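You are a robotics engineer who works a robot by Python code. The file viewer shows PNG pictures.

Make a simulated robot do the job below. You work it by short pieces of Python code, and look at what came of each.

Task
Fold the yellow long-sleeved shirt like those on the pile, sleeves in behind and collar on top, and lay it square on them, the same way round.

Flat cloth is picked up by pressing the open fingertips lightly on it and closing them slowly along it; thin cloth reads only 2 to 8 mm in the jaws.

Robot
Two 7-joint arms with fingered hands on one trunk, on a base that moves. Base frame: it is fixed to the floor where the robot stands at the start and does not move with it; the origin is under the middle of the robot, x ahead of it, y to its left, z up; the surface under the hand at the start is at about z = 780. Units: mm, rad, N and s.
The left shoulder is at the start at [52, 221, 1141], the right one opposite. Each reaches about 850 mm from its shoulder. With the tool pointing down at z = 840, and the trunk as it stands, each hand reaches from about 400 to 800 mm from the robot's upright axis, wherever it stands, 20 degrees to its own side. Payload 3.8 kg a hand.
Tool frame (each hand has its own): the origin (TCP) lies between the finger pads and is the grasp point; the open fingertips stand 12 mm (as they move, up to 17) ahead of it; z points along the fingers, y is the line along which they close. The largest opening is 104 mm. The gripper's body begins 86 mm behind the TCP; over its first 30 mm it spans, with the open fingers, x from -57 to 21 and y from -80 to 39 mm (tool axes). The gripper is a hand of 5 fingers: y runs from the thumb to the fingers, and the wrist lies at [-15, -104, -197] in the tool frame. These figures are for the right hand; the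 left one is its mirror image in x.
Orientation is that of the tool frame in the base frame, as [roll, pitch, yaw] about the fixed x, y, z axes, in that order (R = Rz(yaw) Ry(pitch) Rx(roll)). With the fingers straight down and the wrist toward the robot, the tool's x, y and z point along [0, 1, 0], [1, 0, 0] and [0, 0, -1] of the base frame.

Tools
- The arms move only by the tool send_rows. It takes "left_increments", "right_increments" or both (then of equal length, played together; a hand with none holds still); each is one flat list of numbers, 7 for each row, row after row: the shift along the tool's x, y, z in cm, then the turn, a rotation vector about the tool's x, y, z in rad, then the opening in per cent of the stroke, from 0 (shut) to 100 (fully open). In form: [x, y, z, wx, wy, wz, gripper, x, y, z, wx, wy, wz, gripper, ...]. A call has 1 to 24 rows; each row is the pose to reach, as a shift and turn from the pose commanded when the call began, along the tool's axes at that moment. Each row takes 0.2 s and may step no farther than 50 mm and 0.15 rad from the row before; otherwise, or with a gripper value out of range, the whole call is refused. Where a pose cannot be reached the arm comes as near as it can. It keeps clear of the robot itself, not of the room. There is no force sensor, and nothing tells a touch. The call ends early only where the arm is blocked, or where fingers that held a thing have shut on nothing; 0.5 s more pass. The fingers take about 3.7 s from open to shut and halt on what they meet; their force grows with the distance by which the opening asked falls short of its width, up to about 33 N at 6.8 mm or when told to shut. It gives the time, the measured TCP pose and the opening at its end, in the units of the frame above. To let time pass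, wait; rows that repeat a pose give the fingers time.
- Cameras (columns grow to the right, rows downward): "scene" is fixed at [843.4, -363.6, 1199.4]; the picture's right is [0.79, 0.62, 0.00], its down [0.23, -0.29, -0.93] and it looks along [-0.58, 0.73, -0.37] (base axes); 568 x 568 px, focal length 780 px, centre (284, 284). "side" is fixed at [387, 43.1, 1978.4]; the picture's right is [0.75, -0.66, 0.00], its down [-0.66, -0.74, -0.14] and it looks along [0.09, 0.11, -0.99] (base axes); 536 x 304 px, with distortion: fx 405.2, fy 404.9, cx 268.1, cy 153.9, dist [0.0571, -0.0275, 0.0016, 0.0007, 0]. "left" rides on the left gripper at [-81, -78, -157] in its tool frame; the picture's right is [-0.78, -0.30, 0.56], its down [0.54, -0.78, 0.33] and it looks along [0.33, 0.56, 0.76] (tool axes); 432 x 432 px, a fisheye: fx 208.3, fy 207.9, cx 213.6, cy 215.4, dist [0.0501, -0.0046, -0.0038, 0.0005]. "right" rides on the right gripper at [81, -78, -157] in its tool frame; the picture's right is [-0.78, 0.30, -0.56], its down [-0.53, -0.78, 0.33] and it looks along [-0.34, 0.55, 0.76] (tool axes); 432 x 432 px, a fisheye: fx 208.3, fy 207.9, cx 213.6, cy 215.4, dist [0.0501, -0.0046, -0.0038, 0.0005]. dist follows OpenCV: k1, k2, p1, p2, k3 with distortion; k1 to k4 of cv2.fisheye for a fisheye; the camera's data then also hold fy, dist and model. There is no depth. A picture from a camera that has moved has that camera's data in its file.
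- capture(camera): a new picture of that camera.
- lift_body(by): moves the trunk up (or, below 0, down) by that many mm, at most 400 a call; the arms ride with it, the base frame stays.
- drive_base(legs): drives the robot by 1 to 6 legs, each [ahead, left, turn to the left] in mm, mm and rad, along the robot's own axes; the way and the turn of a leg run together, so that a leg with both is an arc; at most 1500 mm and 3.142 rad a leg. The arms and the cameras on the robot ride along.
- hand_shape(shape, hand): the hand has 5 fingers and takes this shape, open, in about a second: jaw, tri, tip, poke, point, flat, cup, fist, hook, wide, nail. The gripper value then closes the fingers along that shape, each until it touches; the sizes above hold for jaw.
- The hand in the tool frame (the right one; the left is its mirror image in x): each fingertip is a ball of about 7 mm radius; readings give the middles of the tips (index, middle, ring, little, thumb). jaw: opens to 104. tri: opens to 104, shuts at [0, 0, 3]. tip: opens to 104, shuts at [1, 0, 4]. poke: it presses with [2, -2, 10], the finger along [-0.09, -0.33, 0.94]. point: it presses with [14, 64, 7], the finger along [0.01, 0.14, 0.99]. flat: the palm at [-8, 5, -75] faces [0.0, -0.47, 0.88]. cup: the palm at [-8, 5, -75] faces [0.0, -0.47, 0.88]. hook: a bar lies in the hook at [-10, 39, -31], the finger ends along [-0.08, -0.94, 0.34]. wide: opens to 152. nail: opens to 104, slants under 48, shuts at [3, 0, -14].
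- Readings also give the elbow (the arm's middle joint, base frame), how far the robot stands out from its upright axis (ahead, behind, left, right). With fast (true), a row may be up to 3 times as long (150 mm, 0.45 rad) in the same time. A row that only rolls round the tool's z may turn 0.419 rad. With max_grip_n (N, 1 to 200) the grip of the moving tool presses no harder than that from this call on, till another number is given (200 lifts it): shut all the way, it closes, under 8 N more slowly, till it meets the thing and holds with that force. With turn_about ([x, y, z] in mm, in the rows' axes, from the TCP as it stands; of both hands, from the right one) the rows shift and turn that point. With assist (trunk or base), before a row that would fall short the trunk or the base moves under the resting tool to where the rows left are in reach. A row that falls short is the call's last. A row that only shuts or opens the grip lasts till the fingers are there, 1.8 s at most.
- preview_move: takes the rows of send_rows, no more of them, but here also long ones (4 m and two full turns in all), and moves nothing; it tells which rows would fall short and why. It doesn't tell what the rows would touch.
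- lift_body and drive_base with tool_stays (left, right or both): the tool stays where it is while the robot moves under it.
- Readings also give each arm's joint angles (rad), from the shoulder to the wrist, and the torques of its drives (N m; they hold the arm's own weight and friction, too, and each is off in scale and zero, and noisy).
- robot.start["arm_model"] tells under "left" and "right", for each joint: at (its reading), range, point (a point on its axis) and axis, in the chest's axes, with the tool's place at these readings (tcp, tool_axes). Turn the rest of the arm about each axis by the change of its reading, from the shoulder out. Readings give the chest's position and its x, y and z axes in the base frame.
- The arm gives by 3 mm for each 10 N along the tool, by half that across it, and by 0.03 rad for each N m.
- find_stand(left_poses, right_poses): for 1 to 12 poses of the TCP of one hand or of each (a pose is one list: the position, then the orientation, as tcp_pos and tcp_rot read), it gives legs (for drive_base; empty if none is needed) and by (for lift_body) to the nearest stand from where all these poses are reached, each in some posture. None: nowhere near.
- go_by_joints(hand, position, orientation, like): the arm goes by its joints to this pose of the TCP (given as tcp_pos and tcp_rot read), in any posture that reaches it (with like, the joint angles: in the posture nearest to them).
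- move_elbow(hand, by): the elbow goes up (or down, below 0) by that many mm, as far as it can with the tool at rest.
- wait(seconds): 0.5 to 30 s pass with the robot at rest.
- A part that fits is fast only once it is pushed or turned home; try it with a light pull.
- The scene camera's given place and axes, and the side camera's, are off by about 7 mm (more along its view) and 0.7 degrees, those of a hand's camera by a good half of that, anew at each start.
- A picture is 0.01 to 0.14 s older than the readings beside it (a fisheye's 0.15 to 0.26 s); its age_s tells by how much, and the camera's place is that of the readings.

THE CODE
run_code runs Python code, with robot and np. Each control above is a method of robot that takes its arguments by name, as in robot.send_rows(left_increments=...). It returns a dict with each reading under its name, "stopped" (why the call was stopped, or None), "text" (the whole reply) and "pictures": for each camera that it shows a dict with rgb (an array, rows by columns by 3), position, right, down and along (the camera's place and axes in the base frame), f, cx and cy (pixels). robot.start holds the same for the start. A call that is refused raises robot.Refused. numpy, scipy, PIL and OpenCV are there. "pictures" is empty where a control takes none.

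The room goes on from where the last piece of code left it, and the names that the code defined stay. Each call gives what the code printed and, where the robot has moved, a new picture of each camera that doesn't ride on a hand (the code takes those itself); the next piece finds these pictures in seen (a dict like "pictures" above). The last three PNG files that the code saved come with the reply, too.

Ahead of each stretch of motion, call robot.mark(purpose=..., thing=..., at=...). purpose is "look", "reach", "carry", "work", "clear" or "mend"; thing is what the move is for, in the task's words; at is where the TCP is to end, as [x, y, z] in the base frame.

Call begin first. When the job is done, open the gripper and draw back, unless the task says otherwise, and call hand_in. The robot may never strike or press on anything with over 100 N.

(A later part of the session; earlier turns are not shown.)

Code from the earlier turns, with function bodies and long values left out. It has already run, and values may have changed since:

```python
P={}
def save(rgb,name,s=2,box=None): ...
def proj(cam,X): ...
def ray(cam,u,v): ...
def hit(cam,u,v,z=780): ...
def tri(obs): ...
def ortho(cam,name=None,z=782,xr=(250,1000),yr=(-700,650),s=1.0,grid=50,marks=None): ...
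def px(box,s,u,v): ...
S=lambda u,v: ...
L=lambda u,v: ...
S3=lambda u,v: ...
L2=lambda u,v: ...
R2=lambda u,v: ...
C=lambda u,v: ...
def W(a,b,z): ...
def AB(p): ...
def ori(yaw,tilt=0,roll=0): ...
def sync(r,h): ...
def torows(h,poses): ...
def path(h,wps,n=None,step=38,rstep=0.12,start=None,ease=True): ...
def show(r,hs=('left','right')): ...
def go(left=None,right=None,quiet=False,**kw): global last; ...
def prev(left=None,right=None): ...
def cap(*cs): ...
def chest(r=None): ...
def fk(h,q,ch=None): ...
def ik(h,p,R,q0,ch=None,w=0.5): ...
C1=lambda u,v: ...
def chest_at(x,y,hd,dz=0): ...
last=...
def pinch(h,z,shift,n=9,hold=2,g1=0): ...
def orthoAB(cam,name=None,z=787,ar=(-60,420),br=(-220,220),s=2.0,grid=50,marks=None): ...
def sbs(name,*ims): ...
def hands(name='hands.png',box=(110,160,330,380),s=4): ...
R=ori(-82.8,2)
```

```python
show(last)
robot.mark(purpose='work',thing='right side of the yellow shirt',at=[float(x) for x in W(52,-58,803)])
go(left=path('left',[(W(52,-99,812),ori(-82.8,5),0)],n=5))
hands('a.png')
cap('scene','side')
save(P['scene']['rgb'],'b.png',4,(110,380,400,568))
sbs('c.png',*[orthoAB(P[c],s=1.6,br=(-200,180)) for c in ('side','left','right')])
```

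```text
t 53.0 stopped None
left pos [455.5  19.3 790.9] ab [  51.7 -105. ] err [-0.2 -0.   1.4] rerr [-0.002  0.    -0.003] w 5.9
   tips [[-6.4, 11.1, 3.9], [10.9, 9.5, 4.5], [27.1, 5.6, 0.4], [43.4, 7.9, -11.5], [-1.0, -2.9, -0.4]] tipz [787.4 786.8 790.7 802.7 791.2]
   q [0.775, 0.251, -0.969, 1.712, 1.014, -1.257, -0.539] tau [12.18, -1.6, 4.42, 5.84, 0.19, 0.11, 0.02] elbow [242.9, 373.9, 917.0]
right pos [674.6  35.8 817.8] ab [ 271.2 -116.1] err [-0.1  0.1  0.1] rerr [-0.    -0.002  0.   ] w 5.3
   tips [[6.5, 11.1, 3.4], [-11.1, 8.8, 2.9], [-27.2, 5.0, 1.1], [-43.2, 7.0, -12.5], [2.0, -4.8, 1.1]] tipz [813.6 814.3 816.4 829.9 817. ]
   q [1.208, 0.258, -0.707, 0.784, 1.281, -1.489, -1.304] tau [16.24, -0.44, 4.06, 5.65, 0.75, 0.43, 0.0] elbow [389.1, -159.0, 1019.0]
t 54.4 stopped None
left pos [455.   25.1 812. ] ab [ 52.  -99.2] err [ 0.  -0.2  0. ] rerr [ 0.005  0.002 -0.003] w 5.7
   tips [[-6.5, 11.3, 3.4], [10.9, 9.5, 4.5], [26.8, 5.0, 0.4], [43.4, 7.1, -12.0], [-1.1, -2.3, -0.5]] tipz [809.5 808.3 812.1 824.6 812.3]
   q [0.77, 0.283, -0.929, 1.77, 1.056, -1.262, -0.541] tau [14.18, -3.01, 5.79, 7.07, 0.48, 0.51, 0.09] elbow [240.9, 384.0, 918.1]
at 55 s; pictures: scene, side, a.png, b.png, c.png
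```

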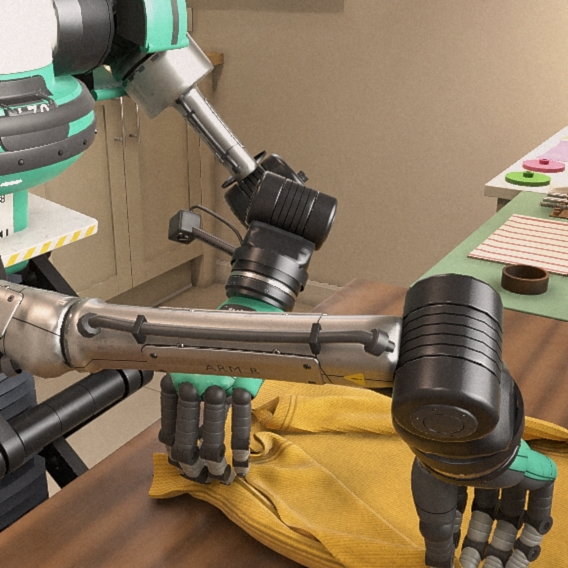

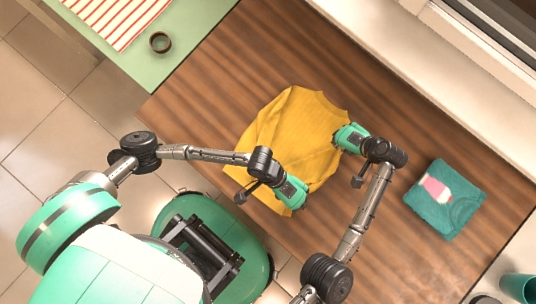

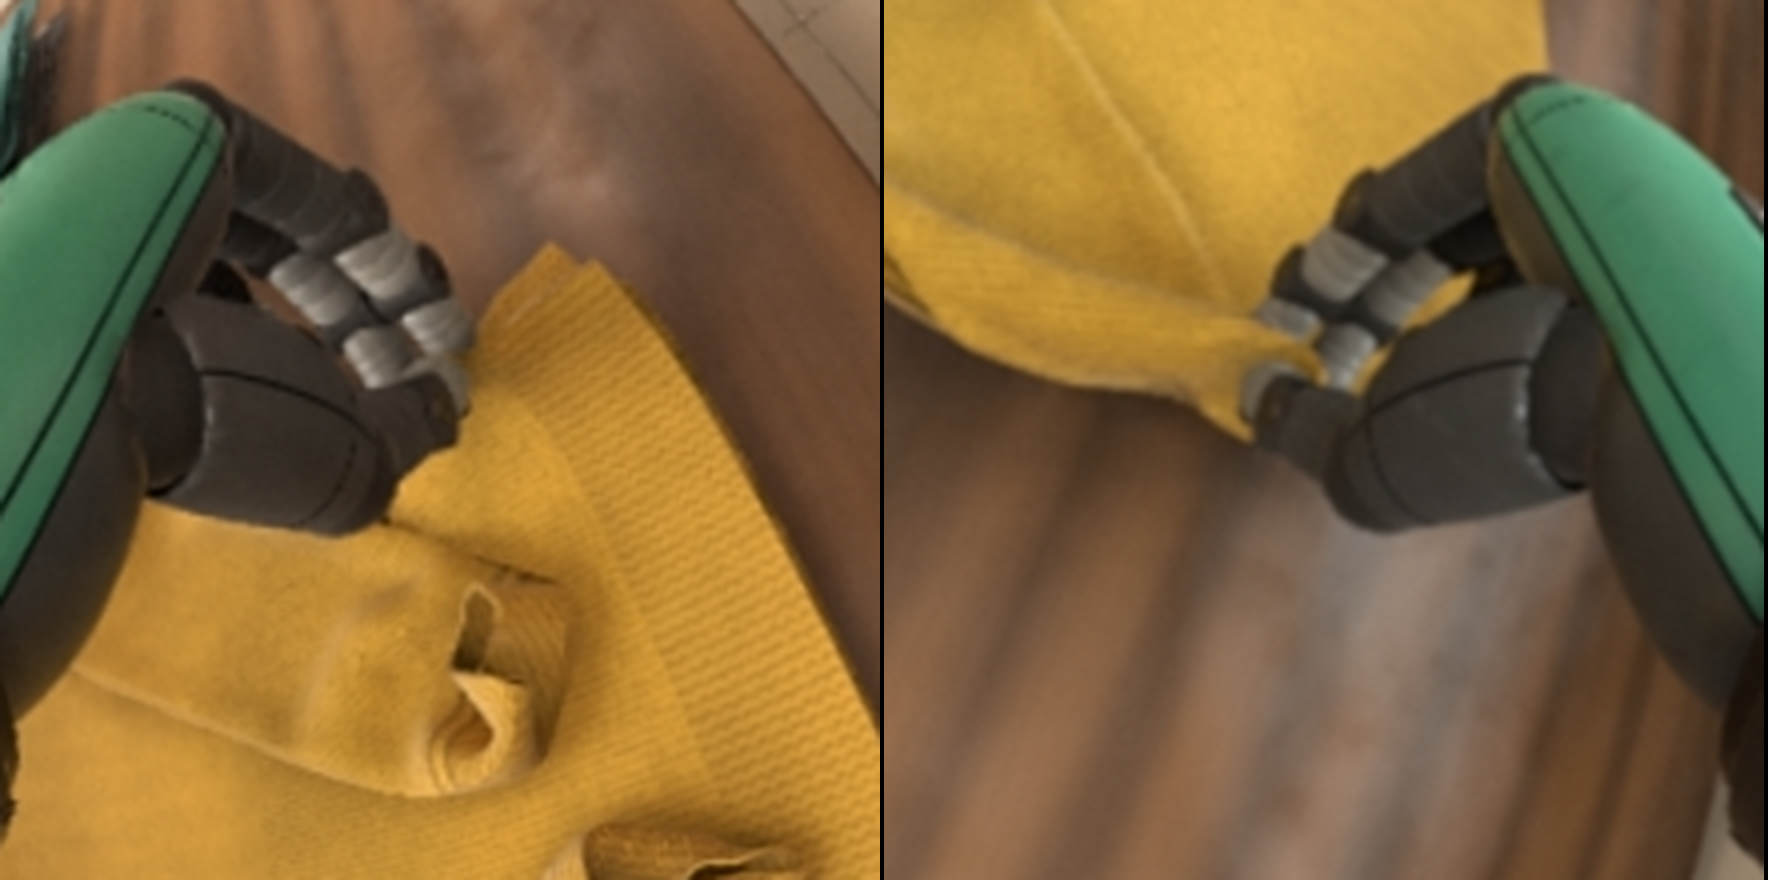

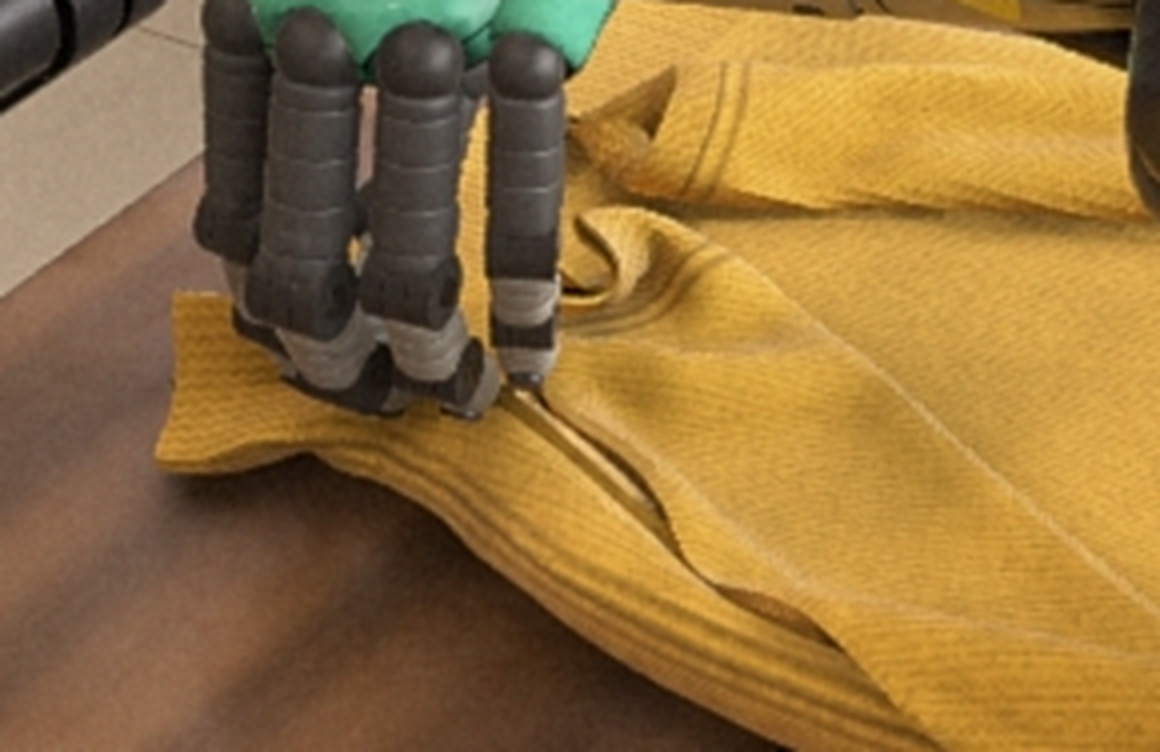

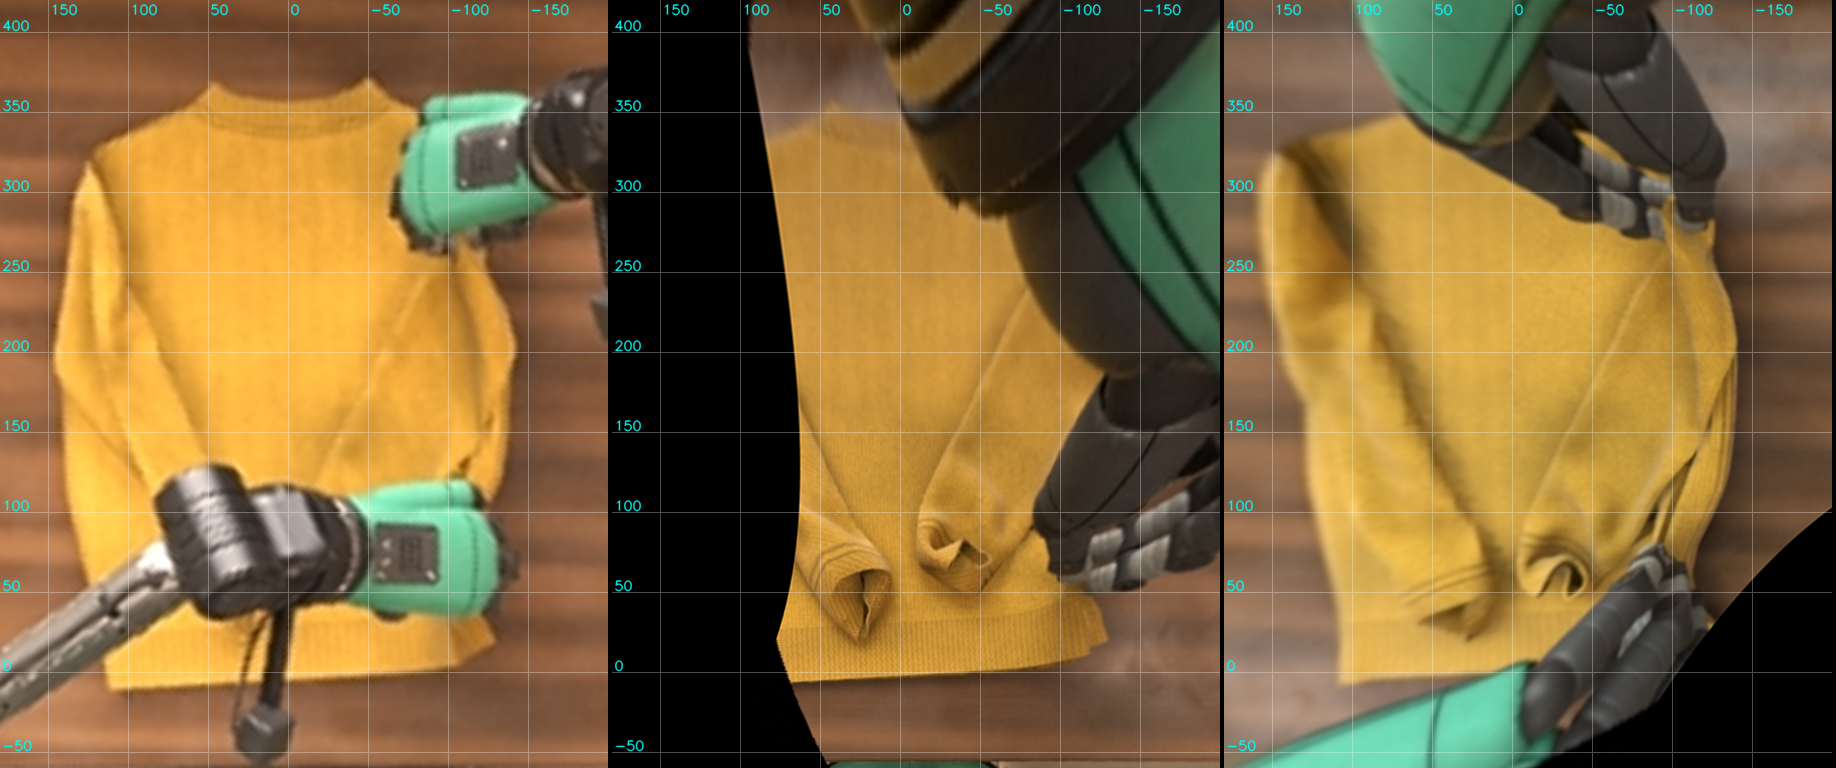

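```python
pl=path('left',[(W(50,-85,819),ori(-82.8,12),0),(W(50,-66,812),ori(-82.8,22),0)],n=9)
pr=path('right',[(W(272,-92,830),ori(97.2,-15),0),(W(273,-68,826),ori(97.2,-26),0),(W(273,-54,816),ori(97.2,-32),0)],n=9)
go(left=pl,right=pr)
def look(br=(-200,180),ar=(-60,420),s=1.6,z=790):
    hands('a.png',box=(80,120,360,400),s=3)
    cap('scene','side')
    save(P['scene']['rgb'],'b.png',3,(110,330,568,568))
    sbs('c.png',*[orthoAB(P[c],s=s,br=br,ar=ar,z=z) for c in ('side','left','right')])
look()
```

```text
t 58.3 stopped None
left pos [448.5  58.2 812.4] ab [ 49.7 -65.5] err [-0.4  0.4  0.4] rerr [-0.002  0.004 -0.002] w 5.7
   tips [[-6.5, 11.3, 3.4], [10.9, 9.5, 4.5], [26.8, 5.0, 0.4], [43.4, 7.1, -12.0], [-1.1, -2.3, -0.5]] tipz [813.5 811.8 814.  826.3 812. ]
   q [0.557, 0.442, -0.75, 1.845, 1.339, -1.065, -0.852] tau [12.29, -0.72, 4.84, 7.09, 0.79, 0.49, 0.01] elbow [181.7, 423.9, 898.8]
right pos [668.6  97.8 816.2] ab [273.  -53.8] err [-0.   0.2  0.2] rerr [ 0.     0.    -0.004] w 5.1
   tips [[5.7, 10.0, 4.4], [-10.5, 7.3, 3.2], [-27.0, 3.9, 1.1], [-43.2, 7.0, -12.5], [2.0, -4.8, 1.1]] tipz [807.2 809.6 813.1 823.  817.8]
   q [1.442, -0.143, -0.981, 0.347, 0.974, -1.473, -1.154] tau [16.24, -1.4, 1.95, 5.42, 0.23, 0.27, 0.03] elbow [391.0, -36.1, 1078.0]
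at 58 s; pictures: scene, side, a.png, b.png, c.png
```

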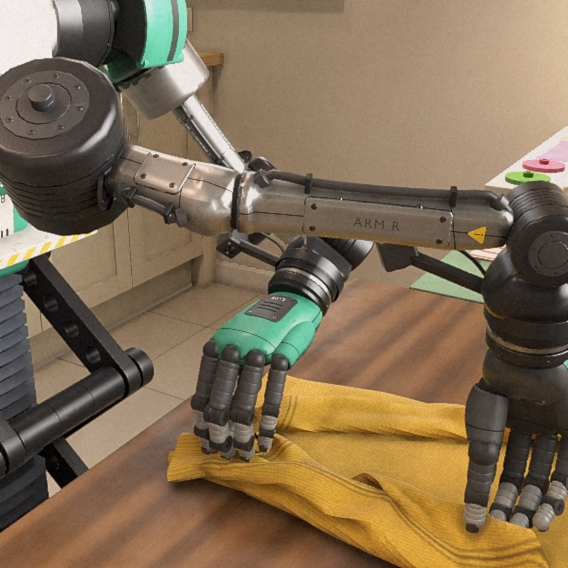

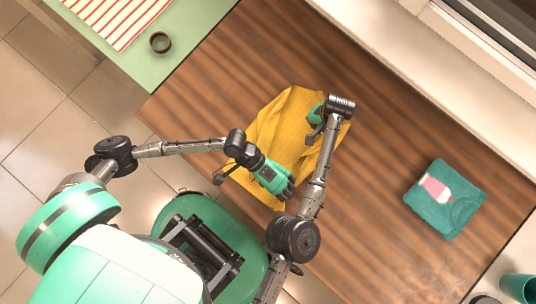

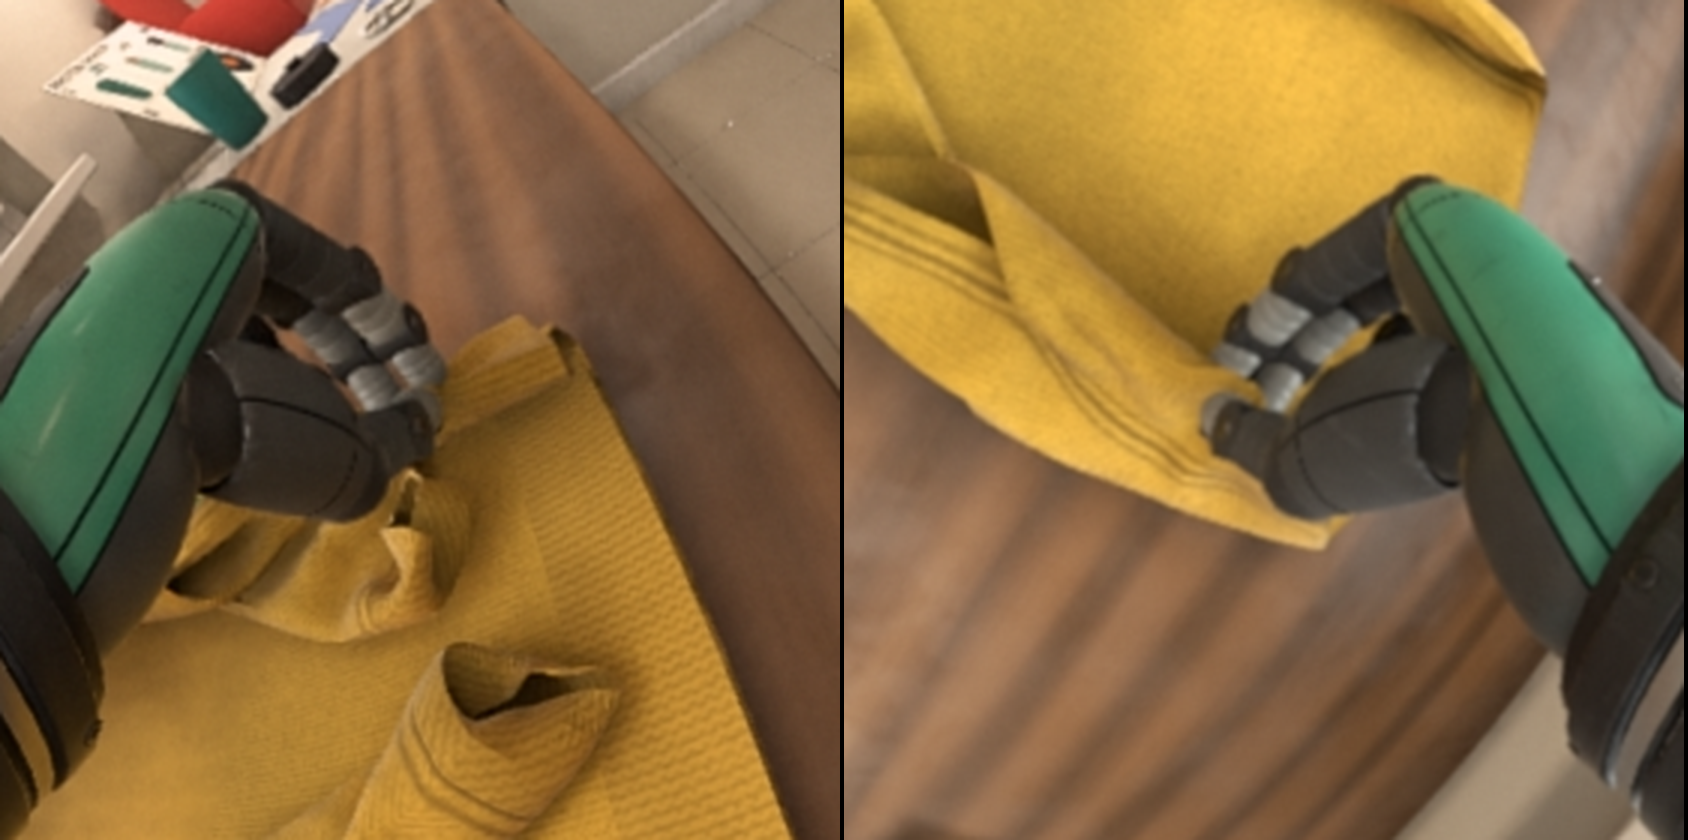

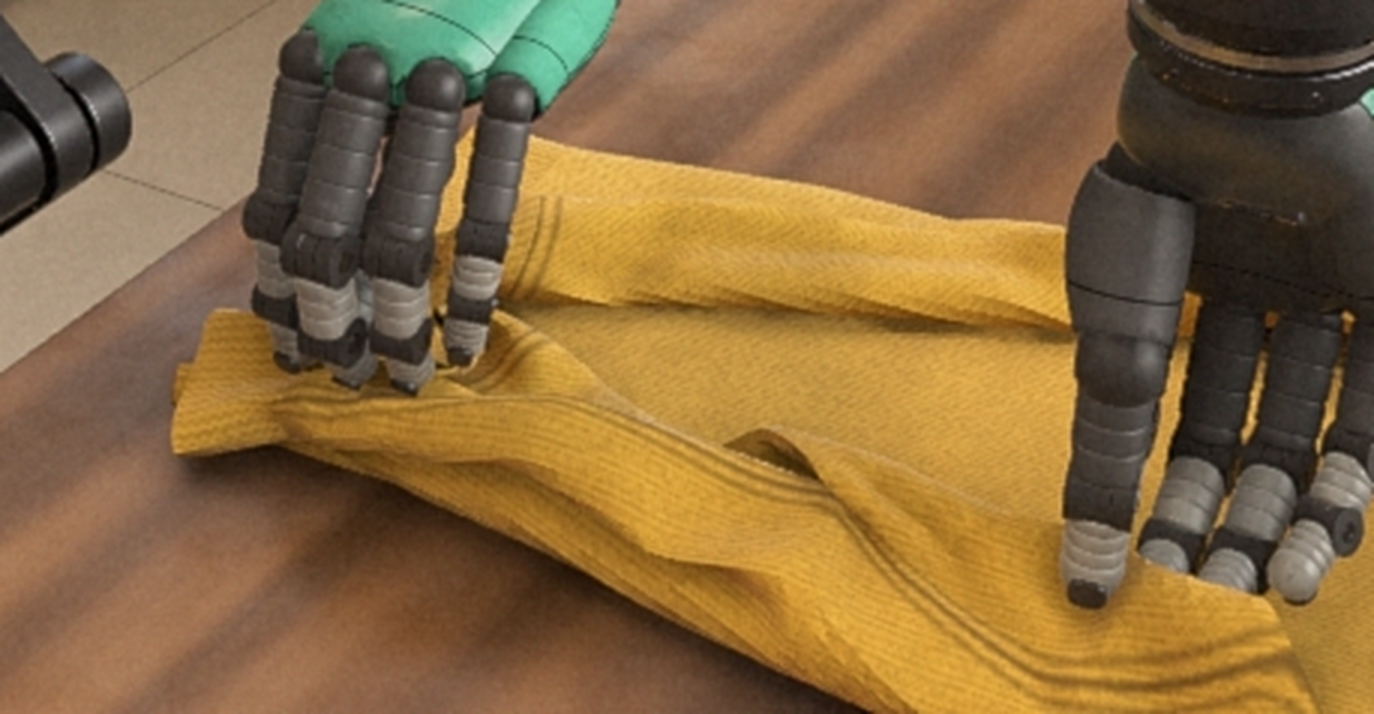

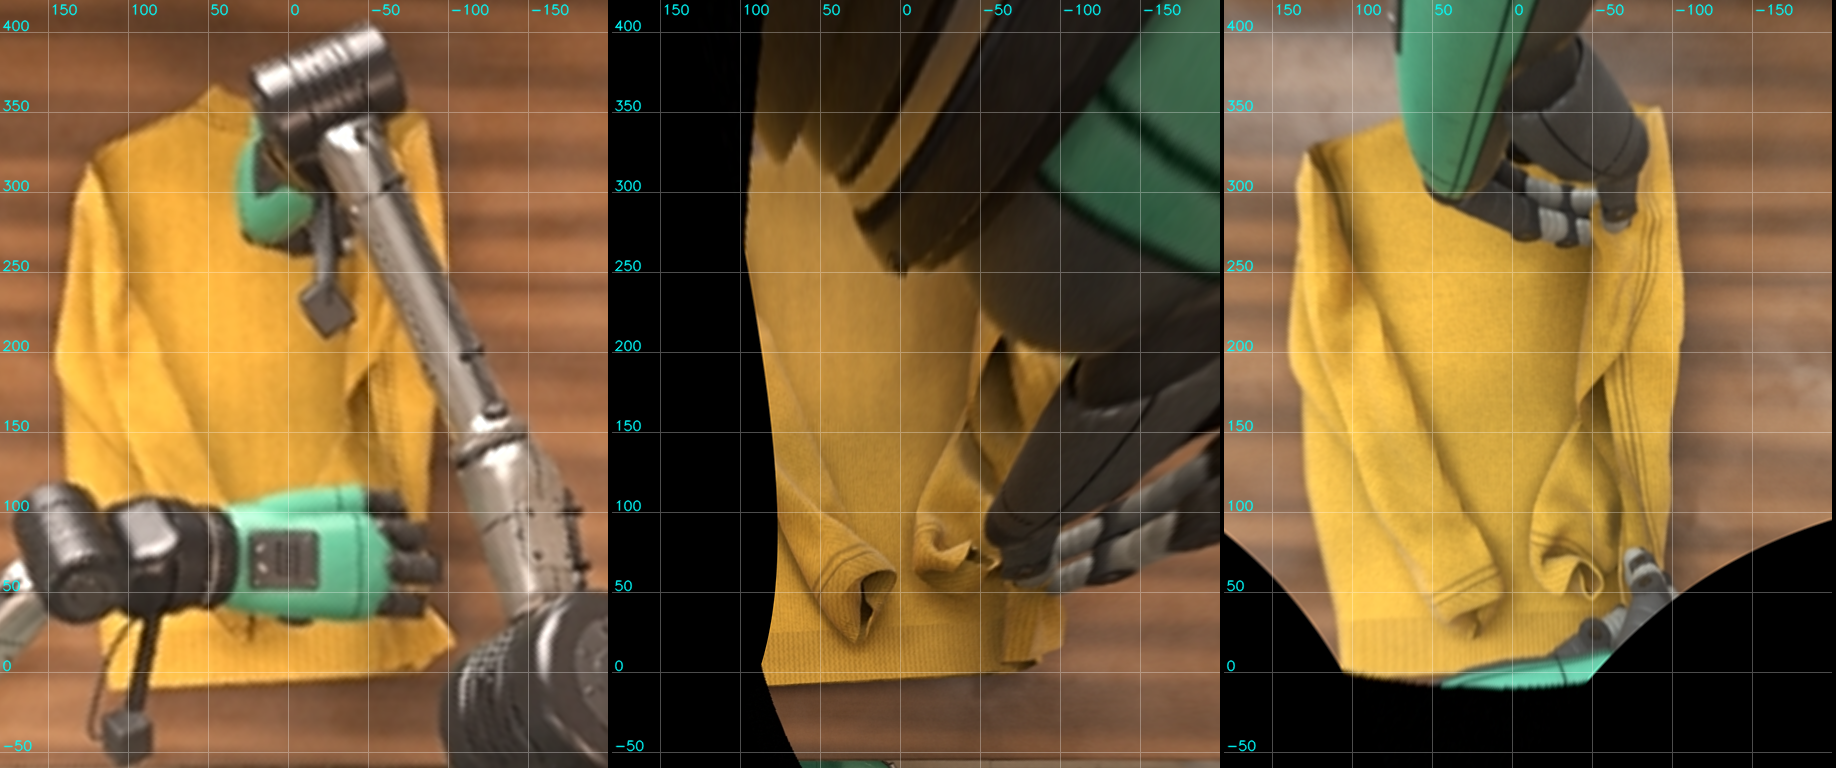

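```python
pl=path('left',[(W(48,-64,800),ori(-82.8,22),0)],n=5)
pr=path('right',[(W(274,-43,808),ori(97.2,-30),0)],n=5)
go(left=pl,right=pr,quiet=True)
robot.mark(purpose='clear',thing='right side of the yellow shirt',at=[float(x) for x in W(40,-45,845)])
op=[(W(48,-62,800),ori(-82.8,20),8),(W(48,-58,800),ori(-82.8,17),16),(W(47,-53,801),ori(-82.8,14),22),(W(46,-47,804),ori(-82.8,10),26),(W(45,-42,812),ori(-82.8,6),26),(W(44,-40,828),ori(-82.8,3),26),(W(42,-42,848),ori(-82.8,0),26)]
go(left=op)
look()
```

```text
t 61.6 stopped None
left pos [437.3  80.5 847.8] ab [ 41.4 -42. ] err [-0.6 -0.1 -0.2] rerr [-0.002  0.003 -0.003] w 26.8
   tips [[-6.1, 21.3, 4.1], [10.7, 20.5, 3.8], [26.5, 20.5, -0.4], [43.2, 23.3, -11.8], [0.1, -22.5, 3.1]] tipz [843.7 844.1 848.3 859.8 844.7]
   q [0.799, 0.415, -0.869, 1.946, 1.121, -1.407, -0.469] tau [13.76, -1.65, 6.33, 5.68, 0.48, 0.51, 0.01] elbow [236.9, 421.9, 932.0]
at 62 s; pictures: scene, side, a.png, b.png, c.png
```

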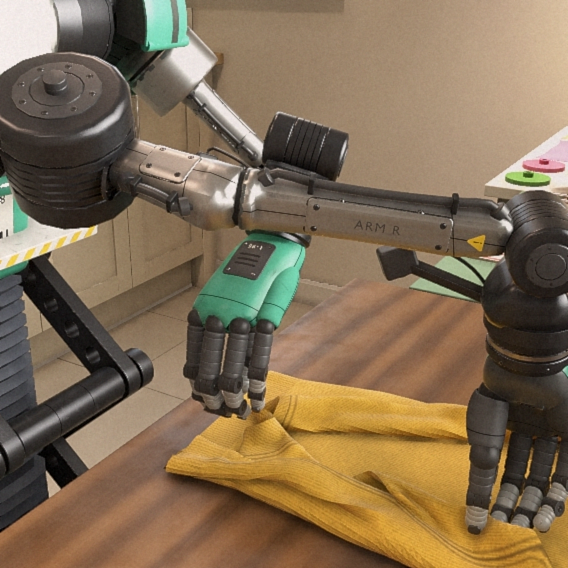

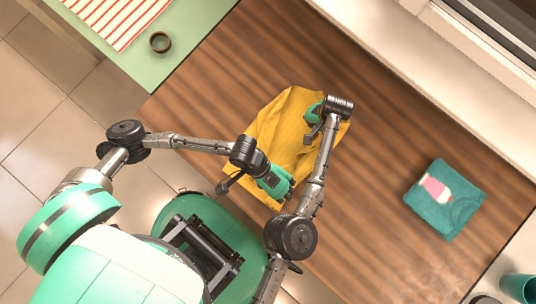

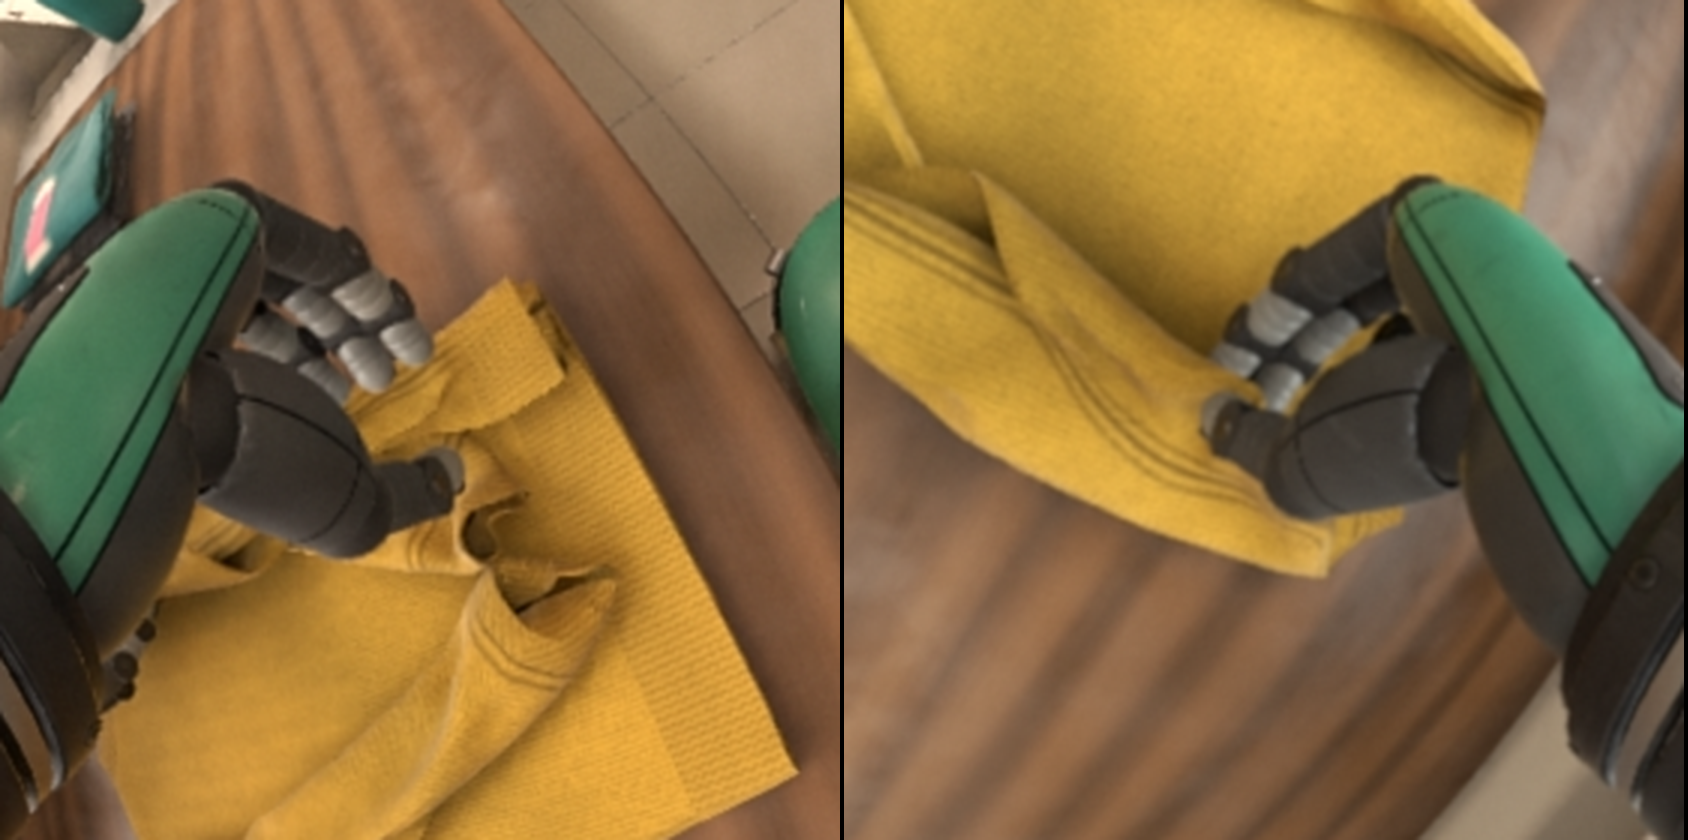

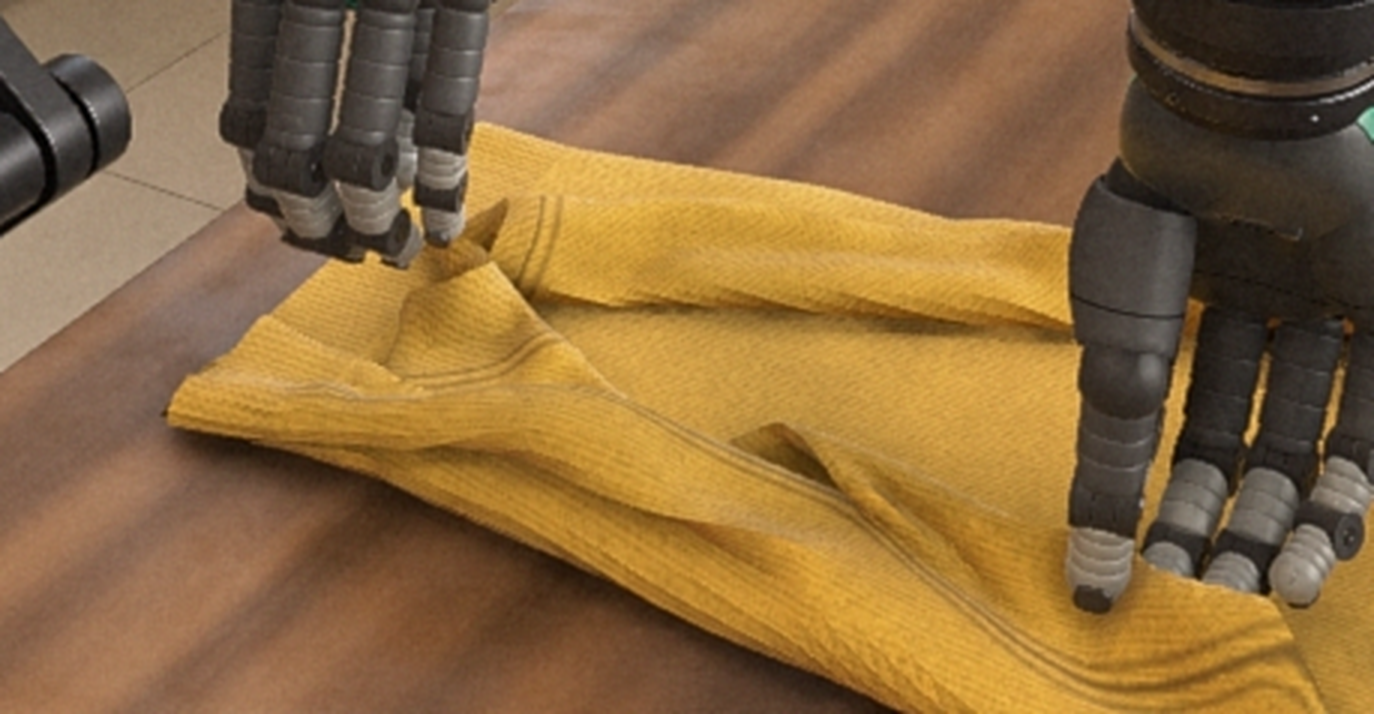

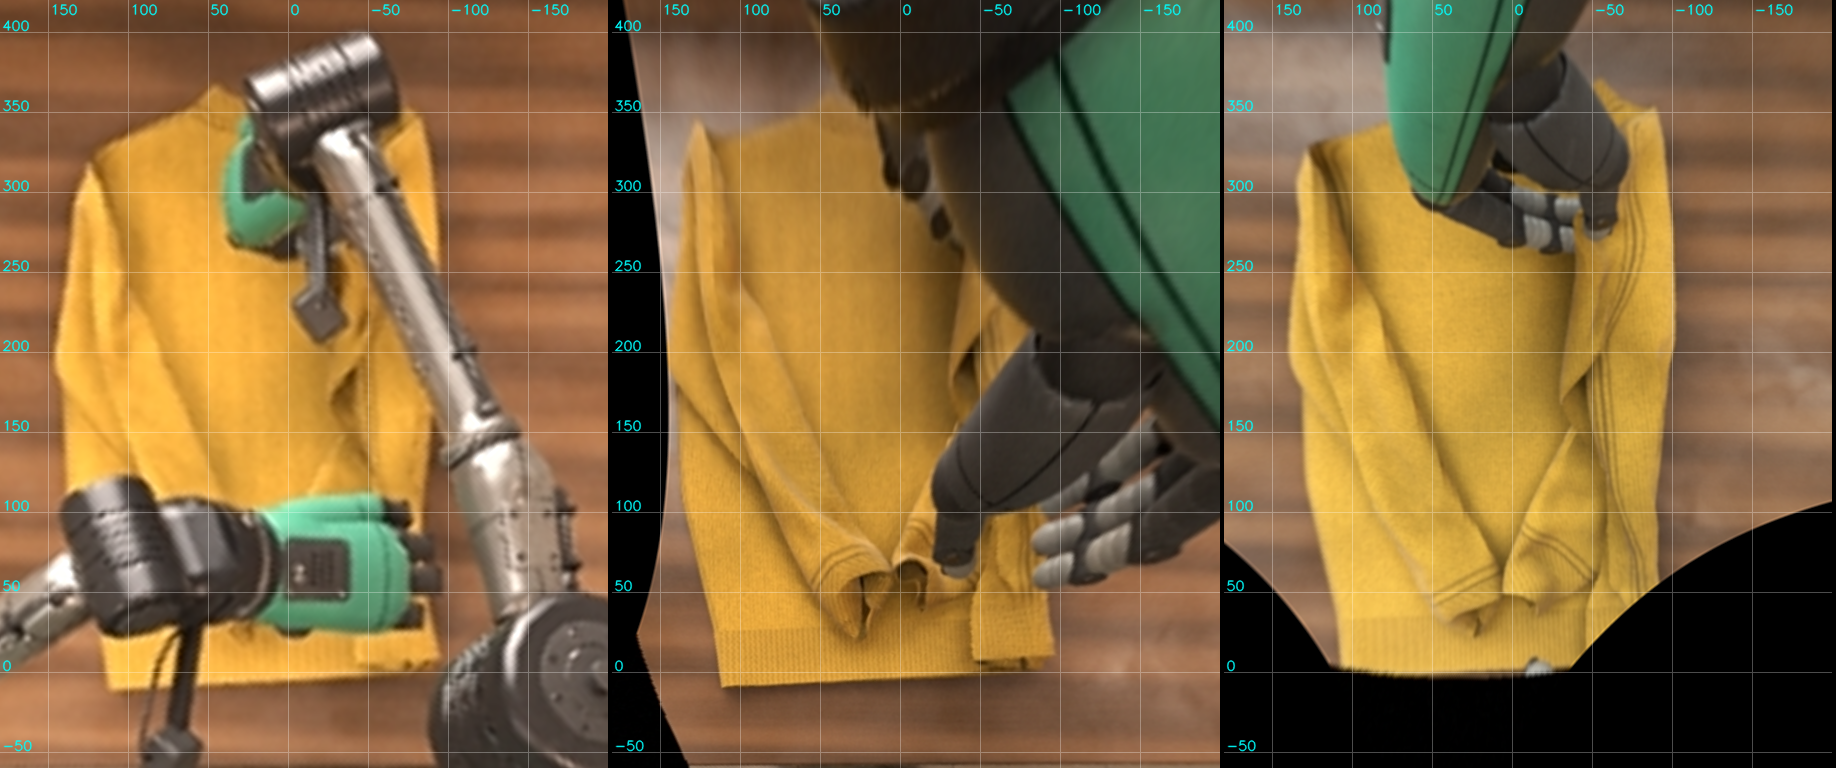

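```python
robot.mark(purpose='clear',thing='right side of the yellow shirt',at=[float(x) for x in W(268,-22,850)])
op=[(W(274,-42,808),ori(97.2,-30),8),(W(274,-39,809),ori(97.2,-29),16),(W(274,-34,811),ori(97.2,-27),23),(W(273,-27,816),ori(97.2,-24),26),(W(271,-21,830),ori(97.2,-18),28),(W(262,-20,852),ori(97.2,-12),30)]
go(right=op,quiet=True)
robot.mark(purpose='reach',thing='left side of the yellow shirt',at=[float(x) for x in W(265,125,850)])
pl=path('left',[(W(70,60,865),ori(-82.8),28),(W(160,130,868),ori(-82.8),30),(W(265,128,855),ori(-82.8),30)],n=15)
pr=path('right',[(W(190,-45,872),ori(97.2,-4),31),(W(90,-15,868),ori(97.2),33),(W(42,98,845),ori(97.2,2),33)],n=15)
go(left=pl,right=pr)
look()
```

```text
t 66.8 stopped None
left pos [637.3 277.6 854.6] ab [264.5 128.5] err [-0.6  0.4 -0.4] rerr [ 0.001 -0.    -0.001] w 30.8
   tips [[-6.0, 22.7, 4.2], [10.6, 21.7, 4.1], [26.7, 22.7, 0.4], [43.5, 24.7, -11.7], [0.7, -22.5, 3.7]] tipz [850.4 850.5 854.2 866.3 850.9]
   q [1.204, 0.34, -0.698, 0.908, 1.382, -1.531, -1.25] tau [21.17, 0.29, 4.85, 5.92, 0.77, 0.23, 0.03] elbow [312.0, 412.9, 1021.9]
right pos [420.4 219.6 844.5] ab [42.  98.1] err [ 0.   0.1 -0.5] rerr [ 0.003 -0.004  0.002] w 32.6
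   tips [[7.0, 24.2, 3.8], [-11.2, 23.5, 3.2], [-26.9, 23.5, 0.5], [-43.7, 25.9, -11.9], [0.2, -24.4, 2.6]] tipz [841.4 842.1 844.9 857.4 841.1]
   q [1.07, 0.417, -1.185, 1.848, 1.232, -1.15, -0.344] tau [10.52, -1.54, 6.72, 4.88, 0.35, 1.03, 0.02] elbow [361.1, -200.0, 980.9]
at 67 s; pictures: scene, side, a.png, b.png, c.png
```

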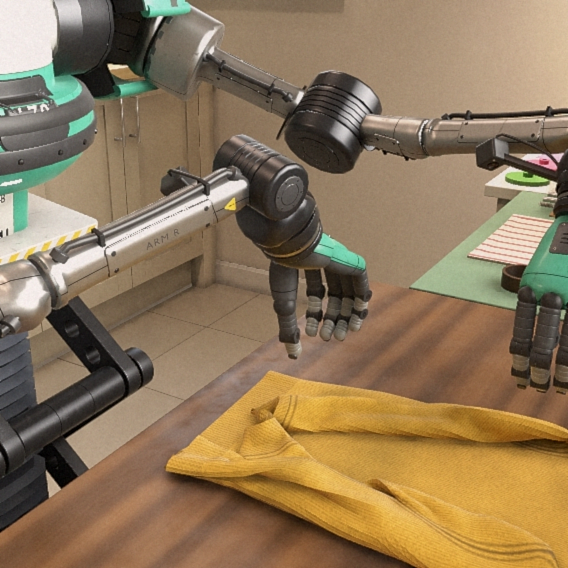

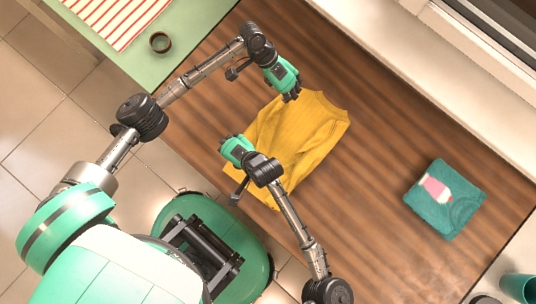

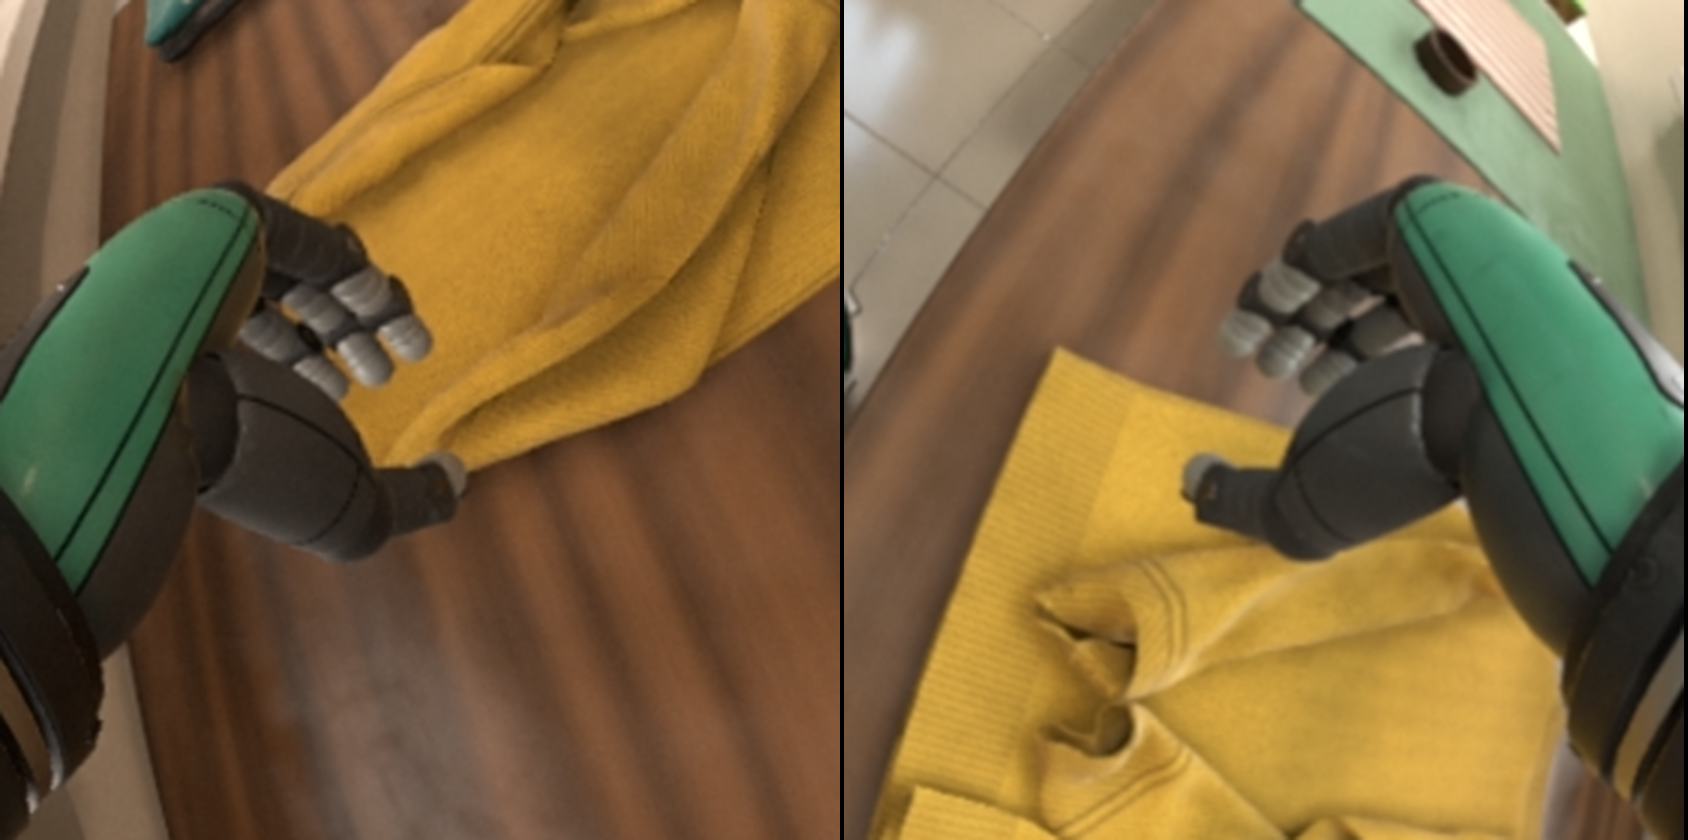

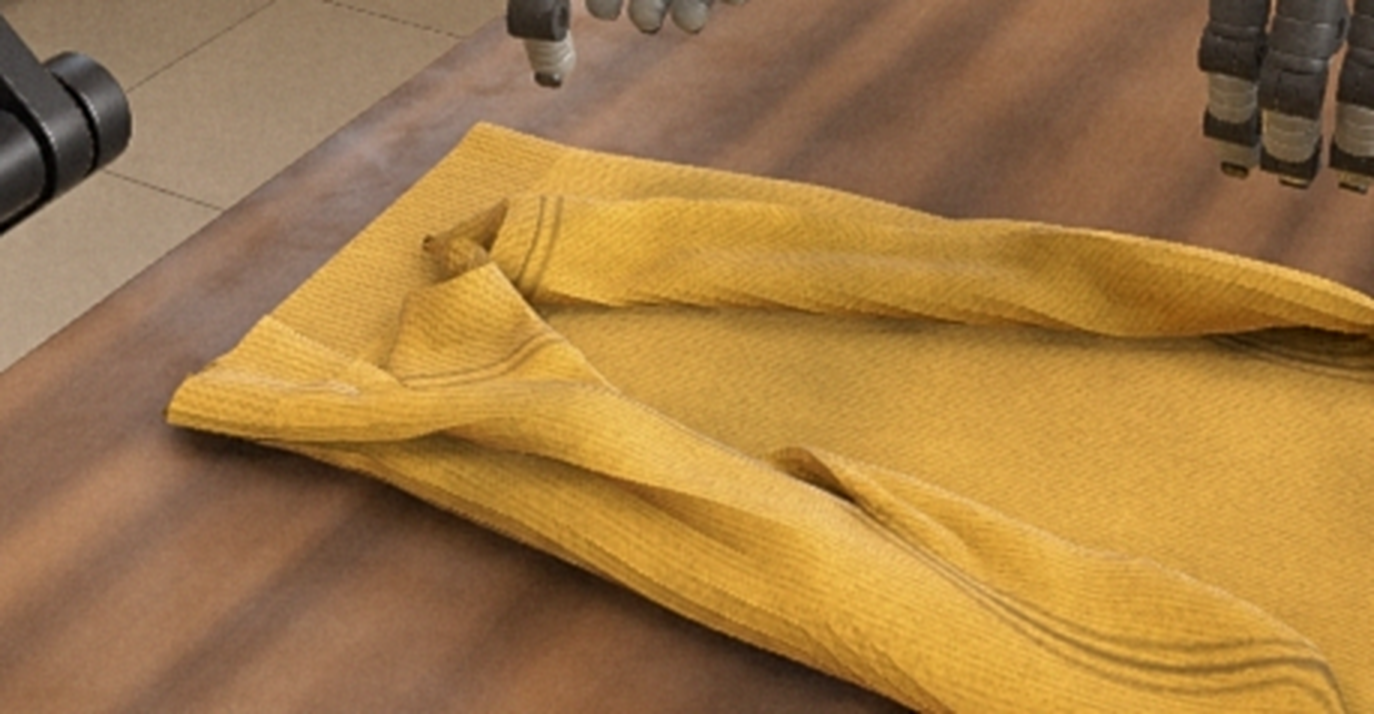

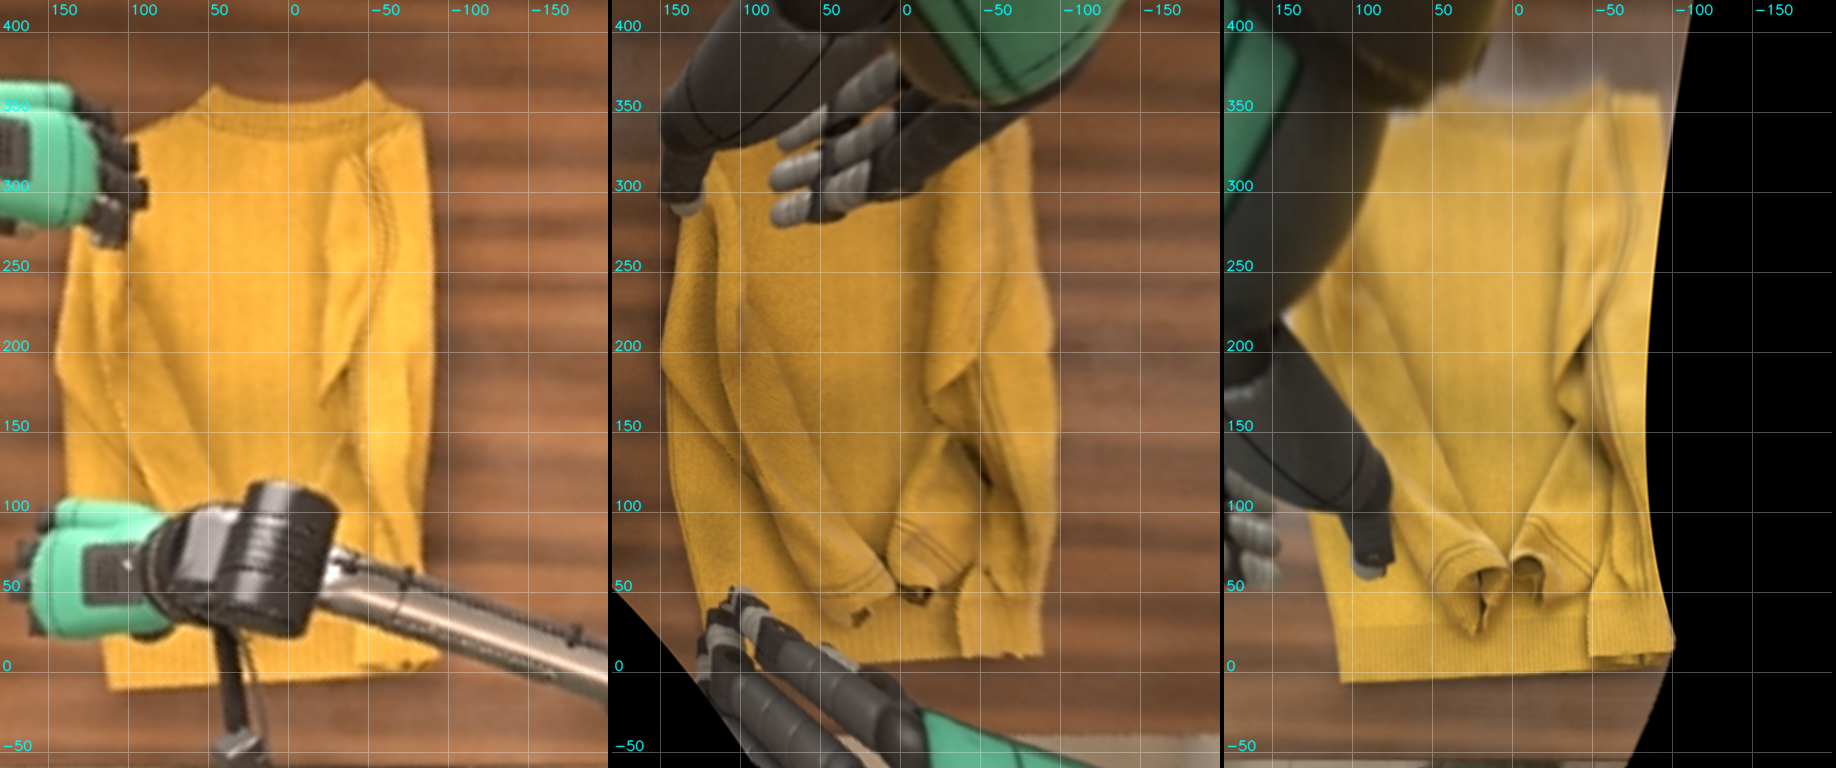

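```python
robot.mark(purpose='reach',thing='left side of the yellow shirt',at=[float(x) for x in W(260,124,791)])
zl=[840,823,810,801,795,791]; zr=[832,818,807,799,795,792]
go(left=[(W(260+4*(i<1),125,z),ori(-82.8),30) for i,z in enumerate(zl)],right=[(W(40,96,z),ori(97.2,2),33) for z in zr])
hands()
```

```text
t 68.3 stopped None
left pos [632.4 273.3 792. ] ab [259.1 124.8] err [-0.9 -0.3  1. ] rerr [-0.002  0.001 -0.001] w 30.8
   tips [[-6.0, 22.7, 4.2], [11.3, 21.7, 2.9], [26.7, 22.7, 0.4], [43.5, 24.7, -11.7], [0.7, -22.5, 3.7]] tipz [787.8 789.1 791.7 803.8 788.3]
   q [1.129, 0.307, -0.705, 0.833, 1.358, -1.438, -1.344] tau [19.16, 0.57, 4.29, 5.5, 0.6, 0.12, 0.0] elbow [306.1, 403.2, 1001.1]
right pos [419.  217.6 794.7] ab [40.4 96.3] err [0.3 0.3 2.7] rerr [ 0.003 -0.005  0.002] w 33.7
   tips [[7.0, 24.2, 3.8], [-11.2, 23.5, 3.2], [-26.9, 23.5, 0.5], [-43.7, 25.9, -11.9], [-0.4, -24.4, 2.8]] tipz [791.6 792.3 795.1 807.6 791.1]
   q [0.995, 0.422, -1.229, 1.792, 1.182, -1.066, -0.408] tau [8.5, -1.0, 3.82, 3.77, 0.21, 0.54, 0.13] elbow [346.9, -202.9, 964.0]
at 68 s; pictures: scene, side, hands.png
```

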